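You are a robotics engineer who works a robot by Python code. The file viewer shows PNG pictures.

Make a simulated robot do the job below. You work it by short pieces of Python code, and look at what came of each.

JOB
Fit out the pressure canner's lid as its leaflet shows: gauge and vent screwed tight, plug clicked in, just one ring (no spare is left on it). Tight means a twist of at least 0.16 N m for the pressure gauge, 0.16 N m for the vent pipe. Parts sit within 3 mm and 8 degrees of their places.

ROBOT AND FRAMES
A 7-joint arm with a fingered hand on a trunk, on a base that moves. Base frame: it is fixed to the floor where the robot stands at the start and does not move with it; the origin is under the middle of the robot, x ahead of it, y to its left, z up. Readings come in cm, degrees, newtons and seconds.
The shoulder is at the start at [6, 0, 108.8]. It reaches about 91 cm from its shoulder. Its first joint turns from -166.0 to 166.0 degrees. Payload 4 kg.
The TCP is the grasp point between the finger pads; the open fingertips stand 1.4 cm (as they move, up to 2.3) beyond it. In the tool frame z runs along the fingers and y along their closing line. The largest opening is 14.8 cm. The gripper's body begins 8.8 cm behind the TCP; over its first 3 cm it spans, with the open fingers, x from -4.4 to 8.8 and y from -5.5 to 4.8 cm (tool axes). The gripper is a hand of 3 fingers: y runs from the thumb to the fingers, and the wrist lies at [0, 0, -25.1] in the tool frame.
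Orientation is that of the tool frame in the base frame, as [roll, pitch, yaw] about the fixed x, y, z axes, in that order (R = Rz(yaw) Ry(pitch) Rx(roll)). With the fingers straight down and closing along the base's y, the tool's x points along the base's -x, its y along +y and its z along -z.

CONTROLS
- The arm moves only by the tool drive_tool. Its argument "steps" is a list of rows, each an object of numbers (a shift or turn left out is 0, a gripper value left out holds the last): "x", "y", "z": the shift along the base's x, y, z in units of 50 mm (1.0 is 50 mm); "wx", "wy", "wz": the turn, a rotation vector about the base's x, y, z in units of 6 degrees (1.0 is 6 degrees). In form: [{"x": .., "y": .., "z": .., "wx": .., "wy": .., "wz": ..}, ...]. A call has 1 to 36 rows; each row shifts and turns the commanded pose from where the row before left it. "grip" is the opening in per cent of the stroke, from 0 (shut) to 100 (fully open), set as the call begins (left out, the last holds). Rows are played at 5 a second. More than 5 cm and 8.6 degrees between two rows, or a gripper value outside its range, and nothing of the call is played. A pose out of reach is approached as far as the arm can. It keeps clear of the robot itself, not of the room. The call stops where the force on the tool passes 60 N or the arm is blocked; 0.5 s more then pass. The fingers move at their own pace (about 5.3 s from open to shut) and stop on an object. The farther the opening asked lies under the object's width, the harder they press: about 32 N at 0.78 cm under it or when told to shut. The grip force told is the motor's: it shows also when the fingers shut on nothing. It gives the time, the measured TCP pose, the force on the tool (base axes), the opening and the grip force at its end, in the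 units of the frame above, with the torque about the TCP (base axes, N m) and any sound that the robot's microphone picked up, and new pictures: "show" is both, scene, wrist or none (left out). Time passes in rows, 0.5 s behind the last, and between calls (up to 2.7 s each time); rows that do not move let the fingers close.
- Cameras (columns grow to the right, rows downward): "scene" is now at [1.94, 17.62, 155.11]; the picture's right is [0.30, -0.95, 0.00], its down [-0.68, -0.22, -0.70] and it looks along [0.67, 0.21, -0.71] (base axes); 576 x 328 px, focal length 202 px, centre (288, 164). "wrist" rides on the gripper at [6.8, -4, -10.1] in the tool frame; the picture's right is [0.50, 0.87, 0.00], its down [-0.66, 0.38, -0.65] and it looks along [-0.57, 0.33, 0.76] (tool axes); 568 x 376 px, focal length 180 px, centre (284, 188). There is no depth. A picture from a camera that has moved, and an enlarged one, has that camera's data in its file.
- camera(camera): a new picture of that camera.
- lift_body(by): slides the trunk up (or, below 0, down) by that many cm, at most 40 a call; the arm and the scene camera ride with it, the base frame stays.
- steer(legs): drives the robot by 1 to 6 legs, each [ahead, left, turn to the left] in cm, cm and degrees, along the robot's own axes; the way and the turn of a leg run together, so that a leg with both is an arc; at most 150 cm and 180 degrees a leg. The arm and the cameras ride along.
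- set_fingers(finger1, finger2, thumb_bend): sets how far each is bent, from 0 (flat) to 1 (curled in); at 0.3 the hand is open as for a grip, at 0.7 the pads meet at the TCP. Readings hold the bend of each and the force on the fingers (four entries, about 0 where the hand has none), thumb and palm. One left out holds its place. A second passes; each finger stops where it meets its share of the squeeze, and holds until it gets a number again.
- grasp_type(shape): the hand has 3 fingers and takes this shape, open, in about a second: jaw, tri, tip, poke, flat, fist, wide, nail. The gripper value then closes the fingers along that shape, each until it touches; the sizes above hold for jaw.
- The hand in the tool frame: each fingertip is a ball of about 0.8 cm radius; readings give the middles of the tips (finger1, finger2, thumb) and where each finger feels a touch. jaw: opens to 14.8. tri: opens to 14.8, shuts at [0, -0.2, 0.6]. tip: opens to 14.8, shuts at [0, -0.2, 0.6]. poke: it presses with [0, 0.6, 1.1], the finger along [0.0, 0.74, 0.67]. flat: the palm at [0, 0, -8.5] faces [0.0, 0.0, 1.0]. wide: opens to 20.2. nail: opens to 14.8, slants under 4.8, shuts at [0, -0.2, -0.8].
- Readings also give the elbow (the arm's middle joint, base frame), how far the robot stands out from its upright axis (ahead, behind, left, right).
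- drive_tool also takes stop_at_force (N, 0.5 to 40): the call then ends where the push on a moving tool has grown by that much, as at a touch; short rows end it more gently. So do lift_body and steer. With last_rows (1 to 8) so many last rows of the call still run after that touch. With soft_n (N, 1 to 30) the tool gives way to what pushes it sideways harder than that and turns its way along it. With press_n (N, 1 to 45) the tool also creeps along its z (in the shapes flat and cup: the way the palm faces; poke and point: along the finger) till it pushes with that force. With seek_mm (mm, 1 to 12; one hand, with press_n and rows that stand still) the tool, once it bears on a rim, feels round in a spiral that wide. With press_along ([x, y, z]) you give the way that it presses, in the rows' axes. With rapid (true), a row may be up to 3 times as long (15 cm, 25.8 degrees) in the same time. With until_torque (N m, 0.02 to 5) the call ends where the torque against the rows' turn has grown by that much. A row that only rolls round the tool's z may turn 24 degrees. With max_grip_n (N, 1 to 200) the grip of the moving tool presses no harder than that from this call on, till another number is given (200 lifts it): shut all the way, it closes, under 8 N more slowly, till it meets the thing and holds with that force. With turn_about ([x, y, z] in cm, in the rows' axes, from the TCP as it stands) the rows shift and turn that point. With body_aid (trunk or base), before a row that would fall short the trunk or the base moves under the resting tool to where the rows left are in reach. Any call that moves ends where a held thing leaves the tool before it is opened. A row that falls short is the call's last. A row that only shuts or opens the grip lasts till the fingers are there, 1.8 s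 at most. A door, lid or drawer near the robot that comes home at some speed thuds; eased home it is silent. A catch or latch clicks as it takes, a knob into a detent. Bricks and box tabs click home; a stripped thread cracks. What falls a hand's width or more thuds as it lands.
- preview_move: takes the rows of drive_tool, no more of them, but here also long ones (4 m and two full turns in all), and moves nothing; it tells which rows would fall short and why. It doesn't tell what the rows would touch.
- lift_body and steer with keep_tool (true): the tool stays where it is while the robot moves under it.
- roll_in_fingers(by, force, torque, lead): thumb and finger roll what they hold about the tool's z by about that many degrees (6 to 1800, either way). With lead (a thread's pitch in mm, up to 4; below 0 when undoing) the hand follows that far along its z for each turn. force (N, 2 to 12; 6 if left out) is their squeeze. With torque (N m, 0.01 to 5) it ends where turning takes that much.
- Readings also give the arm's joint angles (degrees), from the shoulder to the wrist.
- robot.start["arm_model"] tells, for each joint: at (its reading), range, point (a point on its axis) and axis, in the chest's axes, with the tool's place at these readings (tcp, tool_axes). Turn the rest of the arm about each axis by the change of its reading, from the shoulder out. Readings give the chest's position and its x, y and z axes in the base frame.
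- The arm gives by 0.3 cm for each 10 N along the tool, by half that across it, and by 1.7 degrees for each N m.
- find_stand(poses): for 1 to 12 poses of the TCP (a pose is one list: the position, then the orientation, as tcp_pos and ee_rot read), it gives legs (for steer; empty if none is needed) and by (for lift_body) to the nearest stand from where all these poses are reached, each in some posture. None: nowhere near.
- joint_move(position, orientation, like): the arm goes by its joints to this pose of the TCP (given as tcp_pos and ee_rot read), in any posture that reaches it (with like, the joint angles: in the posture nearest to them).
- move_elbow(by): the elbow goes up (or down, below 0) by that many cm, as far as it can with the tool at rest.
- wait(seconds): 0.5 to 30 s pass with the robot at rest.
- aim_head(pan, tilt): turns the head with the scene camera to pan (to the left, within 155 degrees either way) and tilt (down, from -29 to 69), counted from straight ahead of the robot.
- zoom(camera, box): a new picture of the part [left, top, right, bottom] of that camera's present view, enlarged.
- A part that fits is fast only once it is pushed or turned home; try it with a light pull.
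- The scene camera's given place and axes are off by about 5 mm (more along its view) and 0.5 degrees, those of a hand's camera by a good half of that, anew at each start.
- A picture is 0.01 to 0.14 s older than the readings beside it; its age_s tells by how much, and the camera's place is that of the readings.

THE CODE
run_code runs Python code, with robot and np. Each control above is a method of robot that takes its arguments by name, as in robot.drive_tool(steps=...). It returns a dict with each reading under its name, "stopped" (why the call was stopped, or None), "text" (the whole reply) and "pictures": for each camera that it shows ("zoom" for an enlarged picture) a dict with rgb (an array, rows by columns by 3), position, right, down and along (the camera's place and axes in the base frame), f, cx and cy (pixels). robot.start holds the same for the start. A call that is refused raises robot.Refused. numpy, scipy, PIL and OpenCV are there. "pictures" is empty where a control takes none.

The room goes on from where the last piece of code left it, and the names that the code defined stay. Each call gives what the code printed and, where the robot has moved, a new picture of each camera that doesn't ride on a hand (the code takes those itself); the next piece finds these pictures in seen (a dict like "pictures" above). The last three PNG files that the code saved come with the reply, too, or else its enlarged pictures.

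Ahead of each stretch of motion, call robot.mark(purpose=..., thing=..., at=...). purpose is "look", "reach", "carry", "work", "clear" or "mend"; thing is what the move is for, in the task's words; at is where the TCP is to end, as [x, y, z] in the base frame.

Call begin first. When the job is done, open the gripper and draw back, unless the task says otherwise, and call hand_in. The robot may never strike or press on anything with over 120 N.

Request:
begin()

```text
The code runs in /workdir/runs/start0.
time: 0.0
tcp_pos: [38.67, -8.31, 112.73]
ee_rot: [-179.9, 0.0, 180.0]
contact_force: [-0.5, 0.3, -0.2]
moment: [-0.01, 0.01, -0.02]
width: 14.79
grasp_force: 0.1
shape: jaw
bend: [0.3, 0.3, 0.3]
finger forces: [0.0, 0.0, 0.0, 0.0, 0.1, 0.1]
fingertips: [[7.15, 4.07, 0.56], [-7.12, 4.06, 0.51], [0.01, -8.16, 0.55]]
joint angles: [12.2, -3.6, -2.2, 108.4, -0.1, 75.1, -104.3]
elbow: [7.21, -0.45, 142.63]
trunk travel left (down, up): [-52.3, 6.7]
robot x, y, heading: [0.03, -0.09, -0.1]
stands out: [46.9, 34.1, 34.1, 31.6]
chest position: [0.02, -0.0, 108.66]
chest axes: [[1.0, 0.0, 0.0], [0.0, 1.0, 0.0], [0.0, 0.0, 1.0]]
head pan, tilt: [17.7, 45.6]
at 0 s; pictures: scene
```

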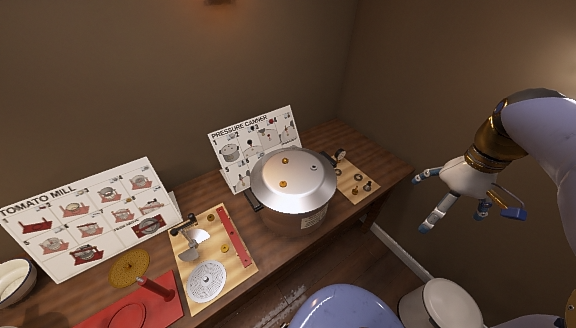

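```python
from PIL import Image
def sv(p,name):
    Image.fromarray(p['rgb']).save(name)
r=robot.zoom(camera='scene',box=[200,95,310,195]); sv(r['pictures']['zoom'],'a.png'); print(r['text'])
r=robot.zoom(camera='scene',box=[310,135,390,215]); sv(r['pictures']['zoom'],'b.png')
r=robot.zoom(camera='scene',box=[235,135,345,245]); sv(r['pictures']['zoom'],'c.png')
print({k:(v if k!='rgb' else v.shape) for k,v in r['pictures']['zoom'].items()})
print(robot.start['arm_model'])
```

```text
3.28 times; it has an f, cx and cy of its own
{'position': array([  1.94,  17.62, 155.11]), 'right': array([ 0.3032, -0.9529,  0.    ]), 'down': array([-0.6807, -0.2167, -0.6997]), 'along': array([ 0.6668,  0.2122, -0.7144]), 'f': 601.5, 'cx': 282.0, 'cy': 86.5, 'age_s': 0.034, 'rgb': (328, 576, 3)}
{'at': [12.21, -3.56, -2.16, 108.42, -0.14, 75.13, -104.33], 'range': [[-164.0, 164.0], [-84.0, 118.0], [-147.0, 147.0], [2.0, 147.0], [-164.0, 164.0], [-115.0, 115.0], [-172.0, 172.0]], 'point': [[6.0, 0.0, -16.17], [6.0, -0.01, 0.02], [5.39, 0.13, 10.1], [7.49, -0.47, 33.84], [18.09, -3.19, 34.72], [38.68, -8.45, 29.07], [38.68, -8.45, 22.07]], 'axis': [[0.0, 0.0, -1.0], [0.2114, 0.9774, 0.0001], [-0.0606, 0.0131, 0.9981], [0.2481, 0.9687, 0.0024], [0.9365, -0.2392, -0.2565], [0.2475, 0.9689, 0.0], [0.0, 0.0, -1.0]], 'slides': [False, False, False, False, False, False, False], 'tcp': [38.68, -8.45, 4.01], 'tool_axes': [[-1.0, -0.0001, 0.0], [-0.0001, 1.0, 0.0], [0.0, 0.0, -1.0]]}
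at 0 s; pictures: a.png, b.png, c.png
```

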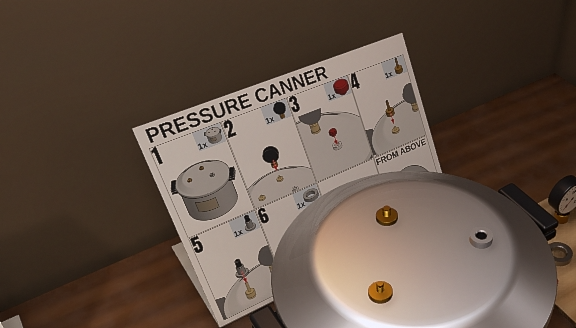

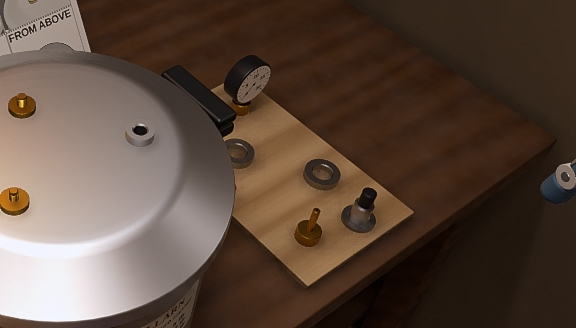

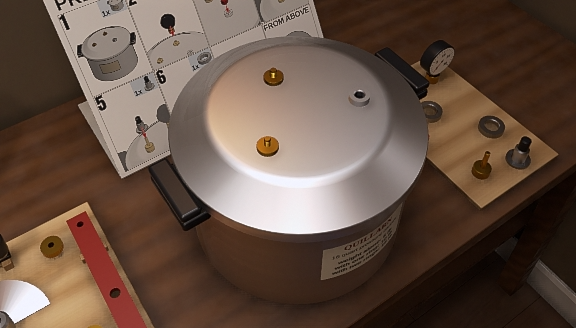

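```python
r=robot.zoom(camera='scene',box=[205,115,265,165]); sv(r['pictures']['zoom'],'a.png'); print(r['text'])
r=robot.zoom(camera='scene',box=[245,102,305,152]); sv(r['pictures']['zoom'],'b.png')
r=robot.camera(camera='wrist'); sv(r['pictures']['wrist'],'c.png')
print({k:(v if k!='rgb' else v.shape) for k,v in r['pictures']['wrist'].items()})
```

```text
6.56 times; it has an f, cx and cy of its own
{'position': array([ 31.78, -12.54, 122.84]), 'right': array([-4.990e-01,  8.666e-01, -5.000e-04]), 'down': array([0.6552, 0.3778, 0.6542]), 'along': array([ 0.5671,  0.3261, -0.7564]), 'f': 180.2, 'cx': 284.0, 'cy': 188.0, 'age_s': 0.028, 'rgb': (376, 568, 3)}
at 0 s; pictures: a.png, b.png, c.png
```

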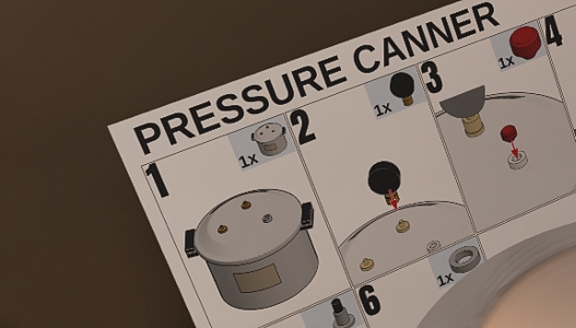

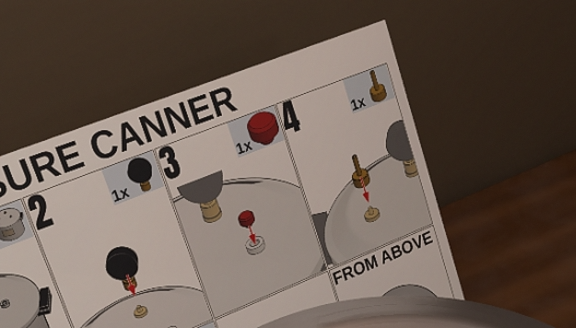

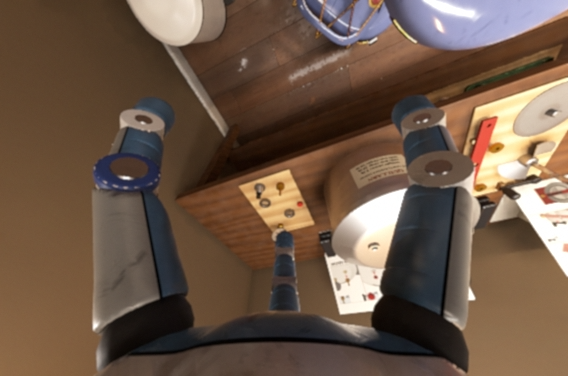

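```python
r=robot.zoom(camera='wrist',box=[230,160,330,245]); W0=r['pictures']['zoom']; sv(W0,'a.png'); print(r['text'])
r=robot.zoom(camera='scene',box=[322,142,386,206]); S0=r['pictures']['zoom']; sv(S0,'b.png')
r=robot.zoom(camera='scene',box=[215,150,275,200]); sv(r['pictures']['zoom'],'c.png')
def ray(p,u,v):
    d=p['along']+p['right']*(u-p['cx'])/p['f']+p['down']*(v-p['cy'])/p['f']
    return np.array(p['position'],float), d/np.linalg.norm(d)
def tri(*obs):
    A=np.zeros((3,3));b=np.zeros(3);rs=[]
    for p,u,v in obs:
        o,d=ray(p,u,v);M=np.eye(3)-np.outer(d,d);A+=M;b+=M@o;rs.append((o,M))
    x=np.linalg.solve(A,b)
    return x.round(2),[round(float(np.linalg.norm(M@(x-o))),2) for o,M in rs]
def onz(p,u,v,z):
    o,d=ray(p,u,v);return (o+d*(z-o[2])/d[2]).round(2)
def proj(p,x):
    d=np.array(x,float)-p['position'];z=d@p['along']
    return np.array([p['cx']+p['f']*(d@p['right'])/z,p['cy']+p['f']*(d@p['down'])/z])
```

```text
4.42 times; it has an f, cx and cy of its own
at 0 s; pictures: a.png, b.png, c.png
```

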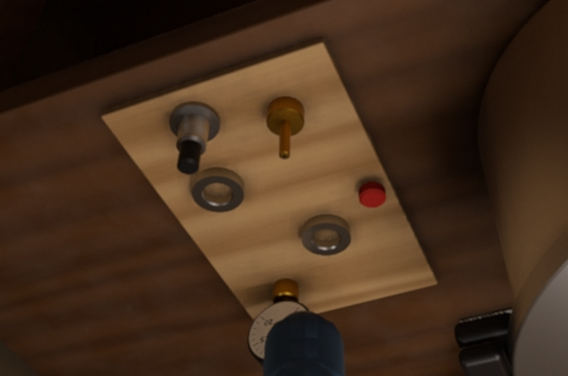

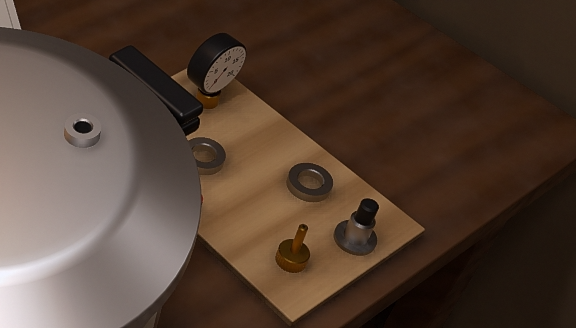

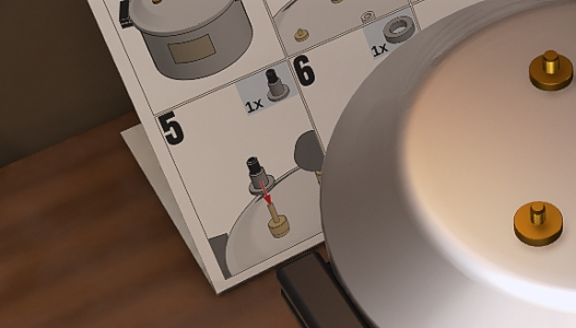

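```python
print('corner near right',tri((S0,424,229),(W0,102,116)))
print('corner near left',tri((S0,291,321),(W0,324,42)))
print('vent top',tri((S0,303,227),(W0,284.5,154)))
print('weight top',tri((S0,369,205),(W0,188,165)))
print('ring1',tri((S0,310.5,178.5),(W0,217,192.5)))
print('ring2',tri((S0,205,152.5),(W0,326,237)))
print('gauge nut',tri((S0,209,99),(W0,286,290)))
r=robot.zoom(camera='scene',box=[292,200,336,236]); sv(r['pictures']['zoom'],'a.png')
r=robot.zoom(camera='scene',box=[262,145,332,200]); S1=r['pictures']['zoom']; sv(S1,'b.png')
r=robot.zoom(camera='wrist',box=[310,215,430,320]); W1=r['pictures']['zoom']; sv(W1,'c.png')
```

```text
corner near right (array([71.97, -6.39, 78.55]), [0.28, 0.28])
corner near left (array([58.38,  4.46, 78.12]), [0.2, 0.2])
vent top (array([65.01,  5.11, 82.9 ]), [0.26, 0.26])
weight top (array([69.12, -0.27, 83.11]), [0.29, 0.29])
ring1 (array([74.59,  4.23, 79.03]), [0.34, 0.34])
ring2 (array([74.85, 14.42, 79.05]), [0.37, 0.37])
gauge nut (array([82.84, 15.08, 78.85]), [0.29, 0.29])
at 0 s; pictures: a.png, b.png, c.png
```

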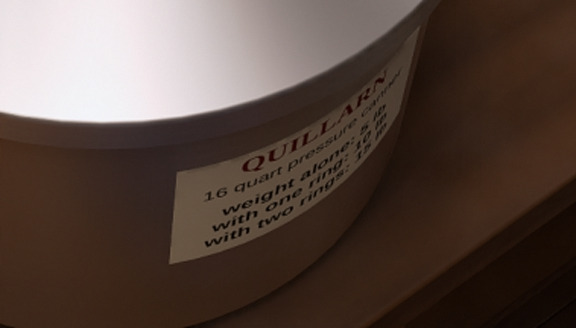

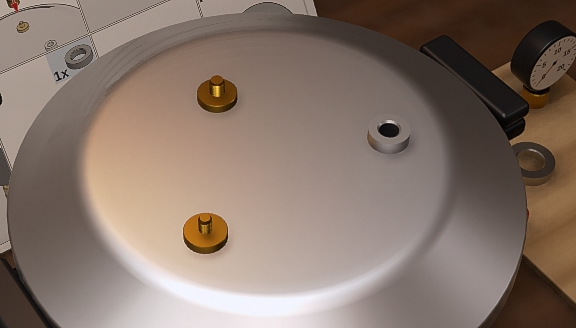

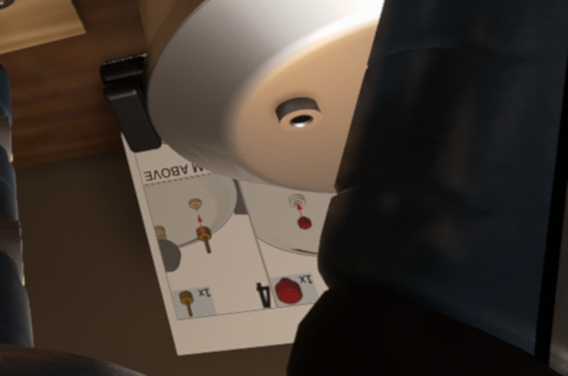

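```python
print('bush',tri((S1,389,128.5),(W1,300.5,120)))
r=robot.camera(camera='scene'); S=r['pictures']['scene']
Image.fromarray(S['rgb']).resize((1728,984),Image.LANCZOS).point(lambda v:int(255*(v/255)**0.6)).save('a.png')
r=robot.camera(camera='wrist'); W=r['pictures']['wrist']
Image.fromarray(W['rgb']).resize((1704,1128),Image.LANCZOS).save('b.png')
print(onz(W0,372,196,79.3))
```

```text
bush (array([ 54.04,  24.13, 100.81]), [0.18, 0.18])
[68.14 14.73 79.3 ]
at 0 s; pictures: a.png, b.png
```

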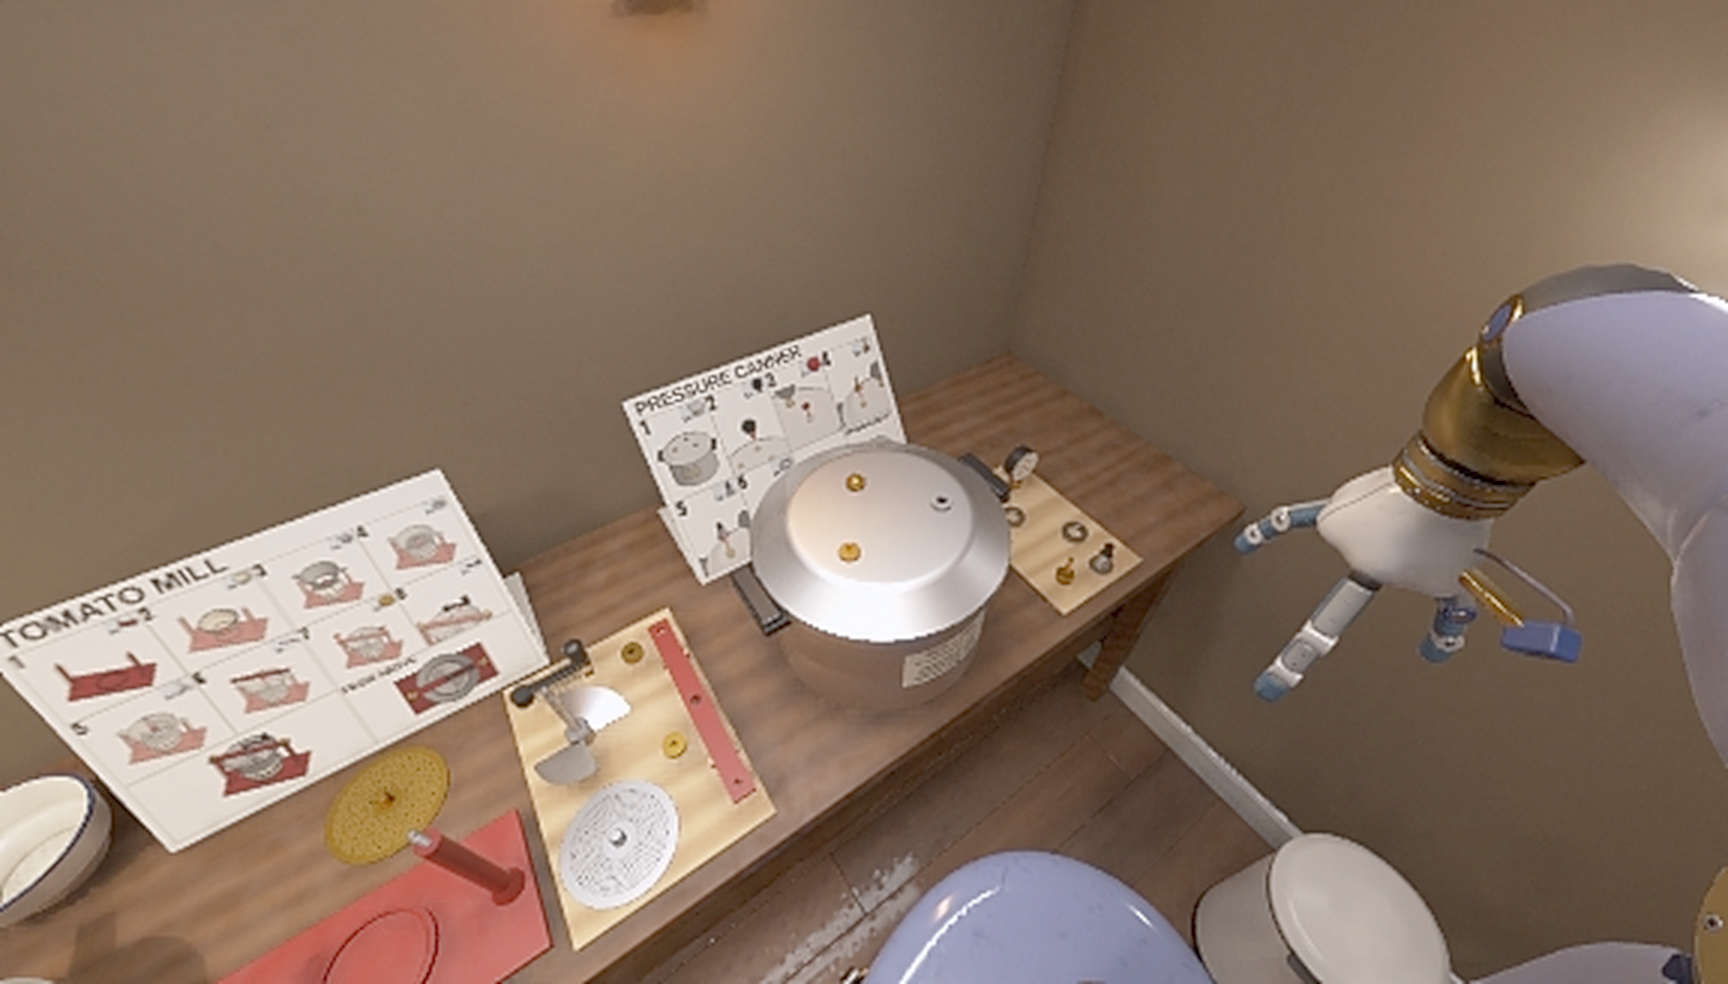

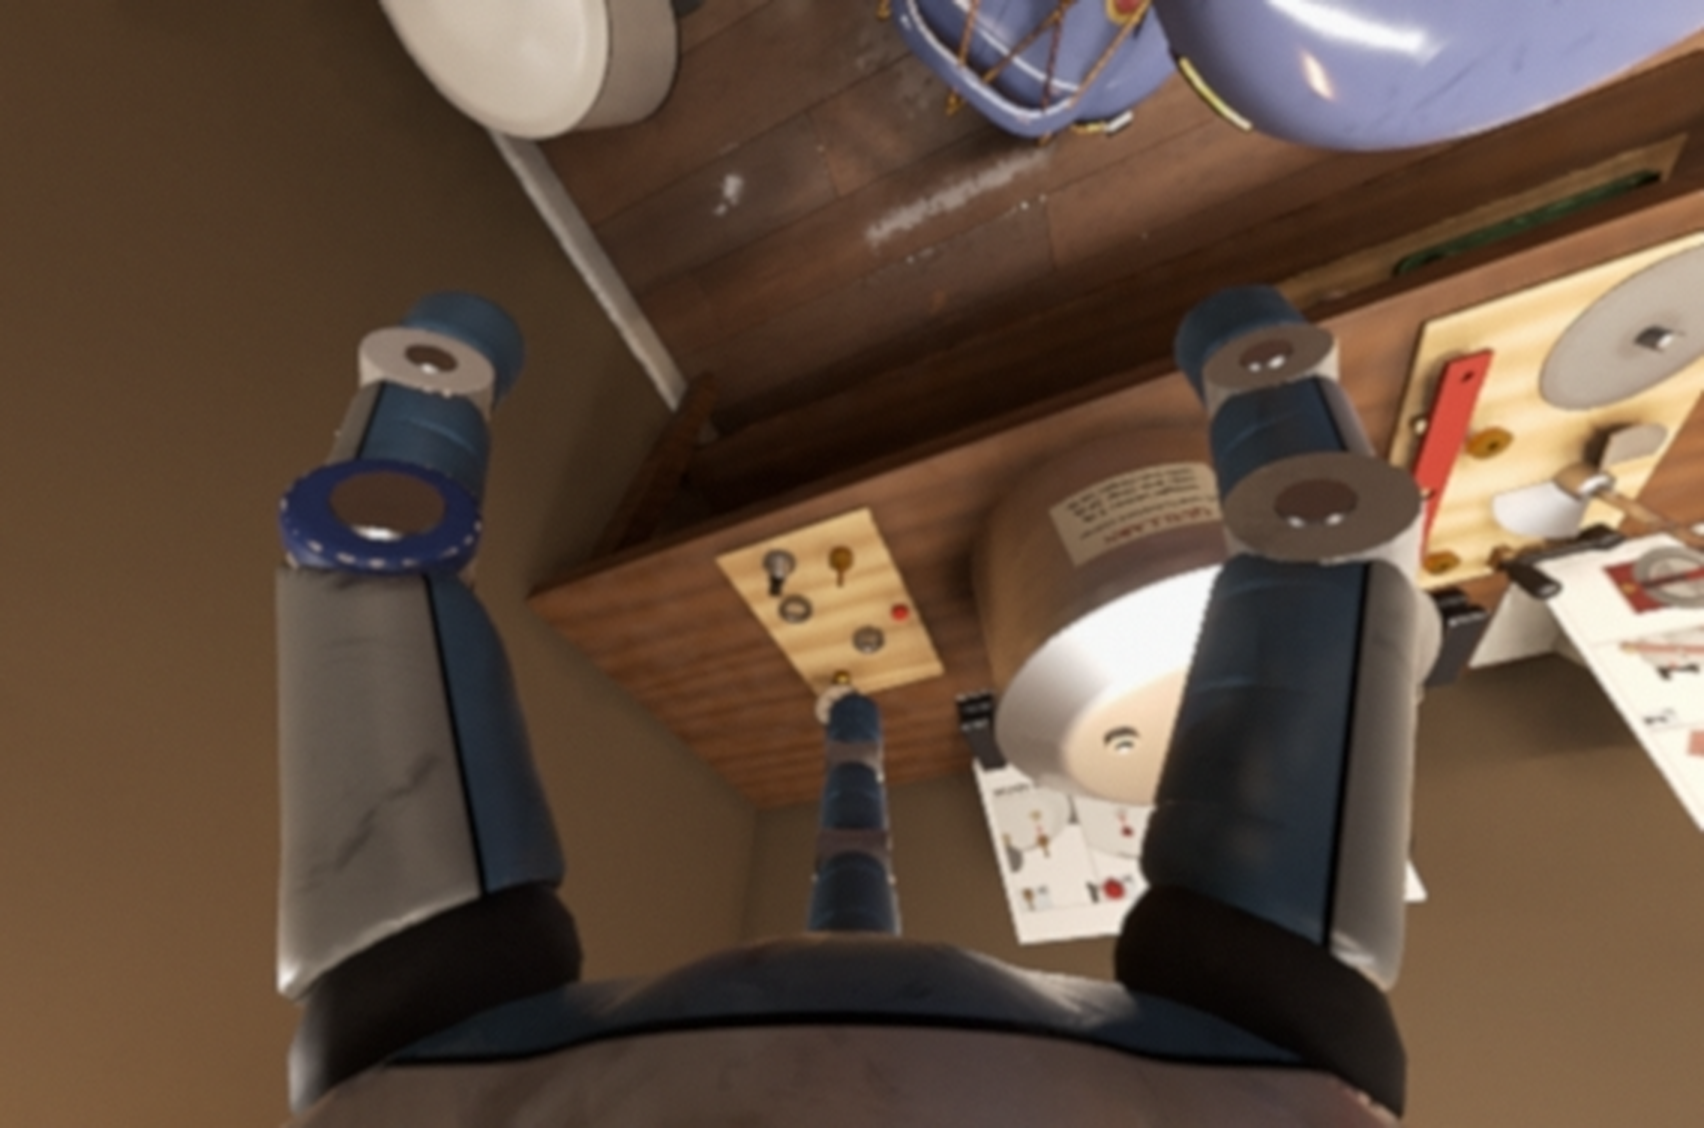

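```python
for n,(u,v,z) in dict(tab_corner=(1243,512,77.5),tab_back=(1012,355,77.5),tab_front=(600,970,77.5),lidL=(752,545,96.5),lidR=(1010,535,96.5),lidF=(880,640,96.5),hR1=(965,457,96),hR2=(1005,487,96),bin=(1300,840,35),bin2=(1200,900,0),wall1=(1115,695,0),wall2=(1270,845,0)).items():
    print(n,onz(S,u/3,v/3,z))
print('gauge stud',onz(S1,217,80,101.6),'vent stud',onz(S1,205,217,101.6))
G=[82.8,15.1,83]
for poses in ([[82.8,15.1,83,180,0,180]],[[82.8,15.1,83,180,0,90]],[[82.8,15.1,95,180,0,180]],[[74.6,4.2,78.6,180,0,180]],[[68,14.7,78.6,180,0,180]],[[54,34,106,180,0,180],[54,34,115,180,0,180]]):
    print(poses, robot.find_stand(poses=poses)['text'])
```

```text
tab_corner [ 89.72 -23.61  77.5 ]
tab_back [126.88  21.56  77.5 ]
tab_front [ 1.74 45.6  77.5 ]
lidL [43.58 45.55 96.5 ]
lidR [54.99 15.08 96.5 ]
lidF [35.58 26.49 96.5 ]
hR1 [68.32 23.38 96.  ]
hR2 [63.92 16.95 96.  ]
bin [ 55.05 -46.8   35.  ]
bin2 [ 51.13 -42.93   0.  ]
wall1 [ 94.14 -24.18   0.  ]
wall2 [ 67.31 -58.87   0.  ]
gauge stud [ 54.39  35.47 101.6 ] vent stud [ 43.43  32.59 101.6 ]
[[82.8, 15.1, 83, 180, 0, 180]] legs: [[30.0, -7.5, 0.0]]
by: 0.0
[[82.8, 15.1, 83, 180, 0, 90]] legs: [[30.0, -7.5, 0.0]]
by: 0.0
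[[82.8, 15.1, 95, 180, 0, 180]] legs: [[30.0, -7.5, 0.0]]
by: 0.0
[[74.6, 4.2, 78.6, 180, 0, 180]] legs: [[15.0, 0.0, 0.0]]
by: 0.0
[[68, 14.7, 78.6, 180, 0, 180]] legs: [[15.0, 0.0, 0.0]]
by: 0.0
[[54, 34, 106, 180, 0, 180], [54, 34, 115, 180, 0, 180]] legs: [[15.0, 7.5, 0.0]]
by: 0.0
at 0 s; pictures: scene
```

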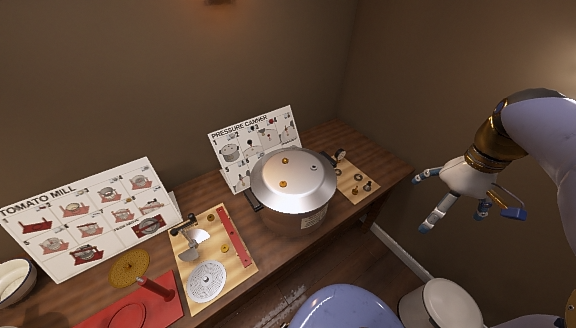

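```python
es=np.array([0.786,-0.618]);en=np.array([0.618,0.786])
def sn(p): return np.array([es@np.array(p[:2]),en@np.array(p[:2])]).round(1)
for z in (10,20,30,40):
    print('base',z,[onz(W,u/3,v/3,z)[:2] for u,v in [(900,20),(950,90),(1035,138),(1120,125),(1170,70)]])
for z in (70,80,90,100):
    print('chest W',z,[onz(W,u/3,v/3,z)[:2] for u,v in [(1155,0),(1200,85),(1280,135),(1380,150),(1550,105),(1700,38)]])
    print('chest S',z,[onz(S,u/3,v/3,z)[:2] for u,v in [(868,980),(920,888),(1010,852),(1120,885),(1210,980)]])
for z in (0,30,35,40):
    print('bin W',z,[onz(W,u/3,v/3,z)[:2] for u,v in [(382,0),(450,100),(540,138),(605,50),(675,60)]])
    print('bin S',z,[onz(S,u/3,v/3,z)[:2] for u,v in [(1320,835),(1272,880),(1320,980),(1448,970),(1197,920)]])
print('leg',onz(S,1095/3,698/3,0),sn(onz(S,1095/3,698/3,0)))
```

```text
base 10 [array([ 20.89, -10.72]), array([23.48,  0.35]), array([21.3, 16. ]), array([13.18, 26.79]), array([ 4.69, 28.33])]
base 20 [array([ 21.86, -10.88]), array([24.22, -0.79]), array([22.23, 13.47]), array([14.82, 23.31]), array([ 7.09, 24.71])]
base 30 [array([ 22.82, -11.04]), array([24.95, -1.93]), array([23.16, 10.94]), array([16.47, 19.82]), array([ 9.49, 21.09])]
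base 40 [array([ 23.79, -11.2 ]), array([25.69, -3.08]), array([24.09,  8.41]), array([18.12, 16.34]), array([11.89, 17.47])]
chest W 70 [array([17.24,  2.79]), array([18.55,  9.18]), array([17.37, 16.96]), array([14.05, 24.56]), array([ 6.28, 32.72]), array([-0.57, 37.42])]
chest S 70 [array([ 9.92, 19.69]), array([20.05, 16.33]), array([27.15,  6.58]), array([27.64, -6.53]), array([ 21.32, -16.16])]
chest W 80 [array([19.99, -0.11]), array([21.05,  5.07]), array([20.1 , 11.38]), array([17.41, 17.54]), array([11.1 , 24.16]), array([ 5.56, 27.97])]
chest S 80 [array([ 8.98, 19.45]), array([17.92, 16.48]), array([24.19,  7.88]), array([24.62, -3.69]), array([ 19.05, -12.19])]
chest W 90 [array([22.74, -3.01]), array([23.56,  0.96]), array([22.83,  5.8 ]), array([20.76, 10.52]), array([15.93, 15.59]), array([11.68, 18.51])]
chest S 90 [array([ 8.04, 19.21]), array([15.79, 16.63]), array([21.23,  9.18]), array([21.6 , -0.86]), array([16.77, -8.22])]
chest W 100 [array([25.49, -5.91]), array([26.06, -3.15]), array([25.55,  0.21]), array([24.12,  3.5 ]), array([20.76,  7.02]), array([17.8 ,  9.06])]
chest S 100 [array([ 7.1 , 18.96]), array([13.66, 16.78]), array([18.27, 10.47]), array([18.58,  1.98]), array([14.49, -4.25])]
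bin W 0 [array([ 58.88, -82.69]), array([ 66.82, -72.45]), array([ 64.51, -58.11]), array([ 47.12, -50.78]), array([ 42.54, -40.4 ])]
bin S 0 [array([ 73.06, -70.16]), array([ 59.92, -58.3 ]), array([ 43.95, -64.95]), array([ 53.56, -89.94]), array([ 47.11, -42.08])]
bin W 30 [array([ 52.26, -65.56]), array([ 58.26, -57.82]), array([ 56.51, -46.98]), array([ 43.38, -41.44]), array([ 39.91, -33.6 ])]
bin S 30 [array([ 59.31, -53.18]), array([ 48.71, -43.62]), array([ 35.82, -48.98]), array([ 43.58, -69.13]), array([ 38.38, -30.54])]
bin W 35 [array([ 51.16, -62.7 ]), array([ 56.83, -55.38]), array([ 55.18, -45.13]), array([ 42.75, -39.89]), array([ 39.47, -32.46])]
bin S 35 [array([ 57.01, -50.35]), array([ 46.84, -41.17]), array([ 34.47, -46.32]), array([ 41.91, -65.67]), array([ 36.92, -28.61])]
bin W 40 [array([ 50.06, -59.85]), array([ 55.41, -52.94]), array([ 53.85, -43.27]), array([ 42.13, -38.33]), array([ 39.03, -31.33])]
bin S 40 [array([ 54.72, -47.52]), array([ 44.97, -38.72]), array([ 33.12, -43.65]), array([ 40.25, -62.2 ]), array([ 35.46, -26.69])]
leg [ 91.63 -19.07   0.  ] [83.8 41.6]
at 0 s; pictures: none, as the robot has not moved
```

```python
robot.mark(purpose='reach',thing='pressure gauge',at=[56.6,5.3,112.7])
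r=robot.steer(legs=[[17,-7.3,25]]); print(r['text'])
LAST=r
rw=robot.camera(camera='wrist'); W2=rw['pictures']['wrist']
Image.fromarray(W2['rgb']).resize((1136,752),Image.LANCZOS).save('a.png')
```

```text
time: 1.7
tcp_pos: [56.47, 5.34, 112.75]
ee_rot: [180.0, -0.1, -155.1]
contact_force: [0.4, -0.6, -0.4]
moment: [-0.04, 0.02, -0.01]
width: 14.79
grasp_force: 0.1
shape: jaw
bend: [0.3, 0.3, 0.3]
finger forces: [0.1, 0.1, 0.0, 0.1, 0.0, 0.1]
fingertips: [[7.15, 4.07, 0.56], [-7.12, 4.06, 0.51], [0.01, -8.16, 0.55]]
joint angles: [12.2, -3.5, -2.1, 108.4, -0.2, 75.2, -104.3]
elbow: [24.93, -0.46, 142.55]
trunk travel left (down, up): [-52.3, 6.7]
robot x, y, heading: [17.92, -3.13, 25.2]
stands out: [47.0, 32.2, 34.0, 31.2]
chest position: [17.99, -3.33, 108.72]
chest axes: [[0.9061, 0.423, -0.0002], [-0.423, 0.9061, 0.0001], [0.0003, 0.0, 1.0]]
head pan, tilt: [17.7, 45.6]
at 2 s; pictures: scene, a.png
```

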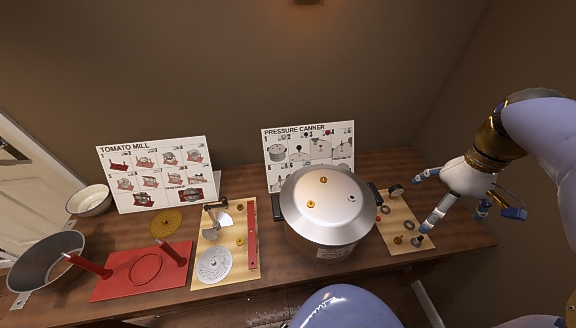

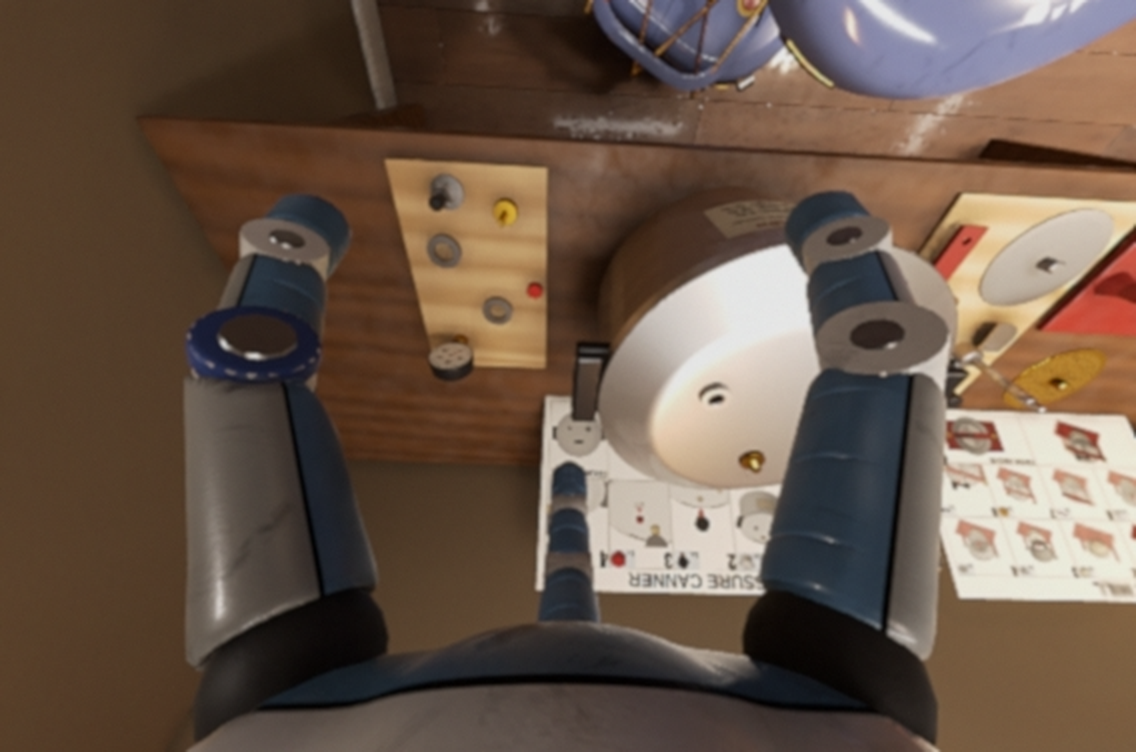

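```python
def zm(cam,c,half,name=None,gamma=1.0,scale=1):
    W_,H_=(576,328) if cam=='scene' else (568,376)
    hw=half*W_/H_
    b=[c[0]-hw,c[1]-half,c[0]+hw,c[1]+half]
    b=[int(round(x)) for x in b]
    b=[max(0,b[0]),max(0,b[1]),min(W_,b[2]),min(H_,b[3])]
    p=robot.zoom(camera=cam,box=b)['pictures']['zoom']
    if name:
        im=Image.fromarray(p['rgb'])
        if gamma!=1: im=im.point(lambda v:int(255*(v/255)**gamma))
        if scale!=1: im=im.resize((im.width*scale,im.height*scale),Image.BICUBIC)
        im.save(name)
    return p
def za(cam,X,half,name=None,gamma=1.0,scale=1):
    f=robot.camera(camera=cam)['pictures'][cam]
    return zm(cam,proj(f,X),half,name,gamma,scale)
Sg=za('scene',[82.8,15.1,82],14,'a.png',0.7,2)
Wg=za('wrist',[82.8,15.1,82],18,'b.png',0.8,2)
p=zm('wrist',[289,218],22,'c.png',1,2)
print({k:(v if k!='rgb' else v.shape) for k,v in Sg.items()})
print({k:(v if k!='rgb' else v.shape) for k,v in Wg.items()})
```

```text
{'position': array([ 12.25,  13.39, 155.11]), 'right': array([ 6.779e-01, -7.351e-01, -2.000e-04]), 'down': array([-0.5253, -0.4843, -0.6996]), 'along': array([ 0.5142,  0.4744, -0.7145]), 'f': 2363.0, 'cx': -947.9, 'cy': -187.4, 'age_s': 0.038, 'rgb': (328, 576, 3)}
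{'position': array([ 52.05,  -1.18, 122.89]), 'right': array([-8.207e-01,  5.714e-01,  8.000e-04]), 'down': array([0.4333, 0.6213, 0.6528]), 'along': array([ 0.3725,  0.5361, -0.7575]), 'f': 1882.0, 'cx': 868.9, 'cy': 302.9, 'age_s': 0.031, 'rgb': (376, 568, 3)}
at 2 s; pictures: a.png, b.png, c.png
```

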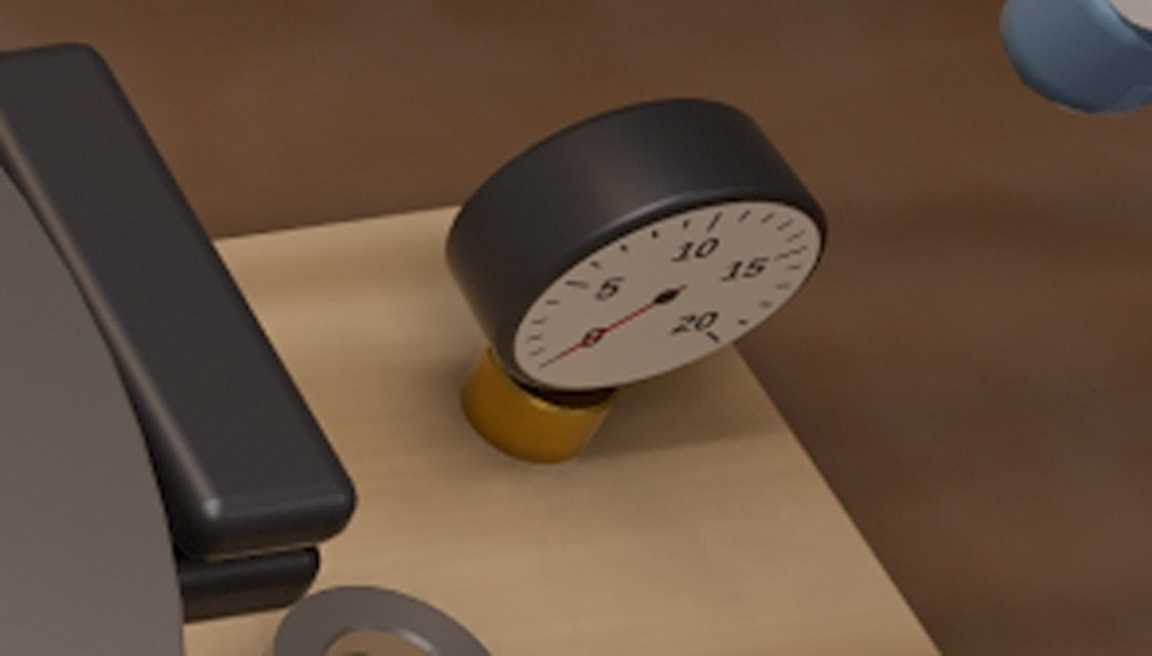

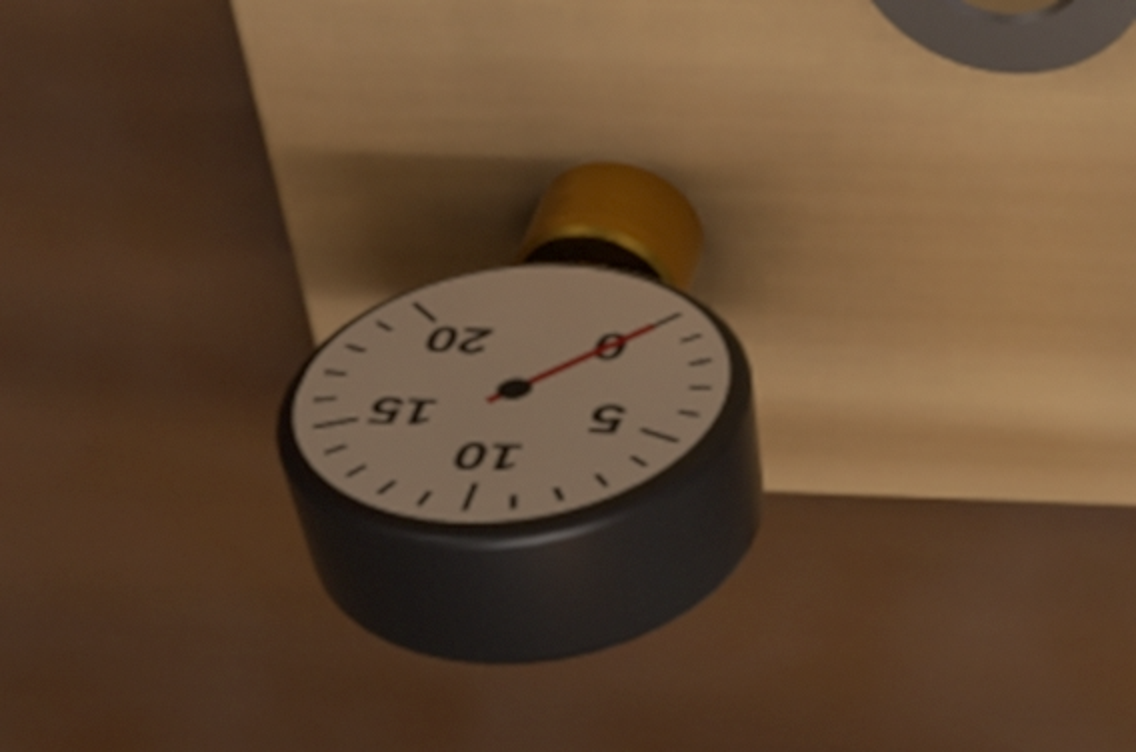

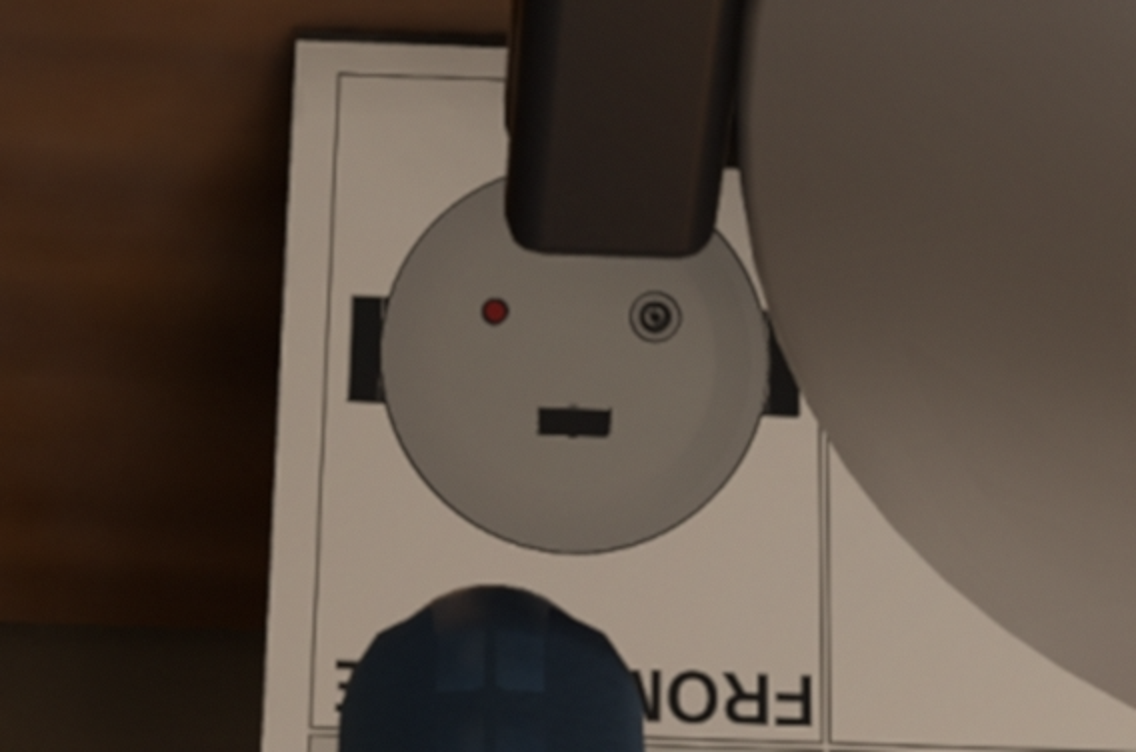

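```python
Sgs=za('scene',[54.4,35.5,101],10,None); Svs=za('scene',[43.4,32.6,101],10,None); Sb=za('scene',[54,24.1,100.6],10,None)
Wgs=za('wrist',[54.4,35.5,101],14,None); Wb=za('wrist',[54,24.1,100.6],14,None)
def mosaic(ps,name,gamma=0.8,cols=2):
    w=max(p['rgb'].shape[1] for p in ps);h=max(p['rgb'].shape[0] for p in ps)
    w=600;h=400
    rows=(len(ps)+cols-1)//cols
    im=Image.new('RGB',(w*cols,h*rows))
    for i,p in enumerate(ps): im.paste(Image.fromarray(p['rgb']),(w*(i%cols),h*(i//cols)))
    im.point(lambda v:int(255*(v/255)**gamma)).save(name)
mosaic([Sgs,Svs,Sb,Wgs,Wb],'a.png')
Sv=za('scene',[65,5.1,80.5],10);Sw=za('scene',[69.1,-0.3,80.5],10);Sp=za('scene',[68.1,14.7,79],10);Sr=za('scene',[74.6,4.2,79],10)
mosaic([Sv,Sw,Sp,Sr],'b.png',0.7)
Wv=za('wrist',[65,5.1,80.5],14);Ww=za('wrist',[69.1,-0.3,80.5],14);Wp=za('wrist',[68.1,14.7,79],14);Wr=za('wrist',[74.6,4.2,79],14)
mosaic([Wv,Ww,Wp,Wr],'c.png',0.7)
```

```text
at 2 s; pictures: a.png, b.png, c.png
```

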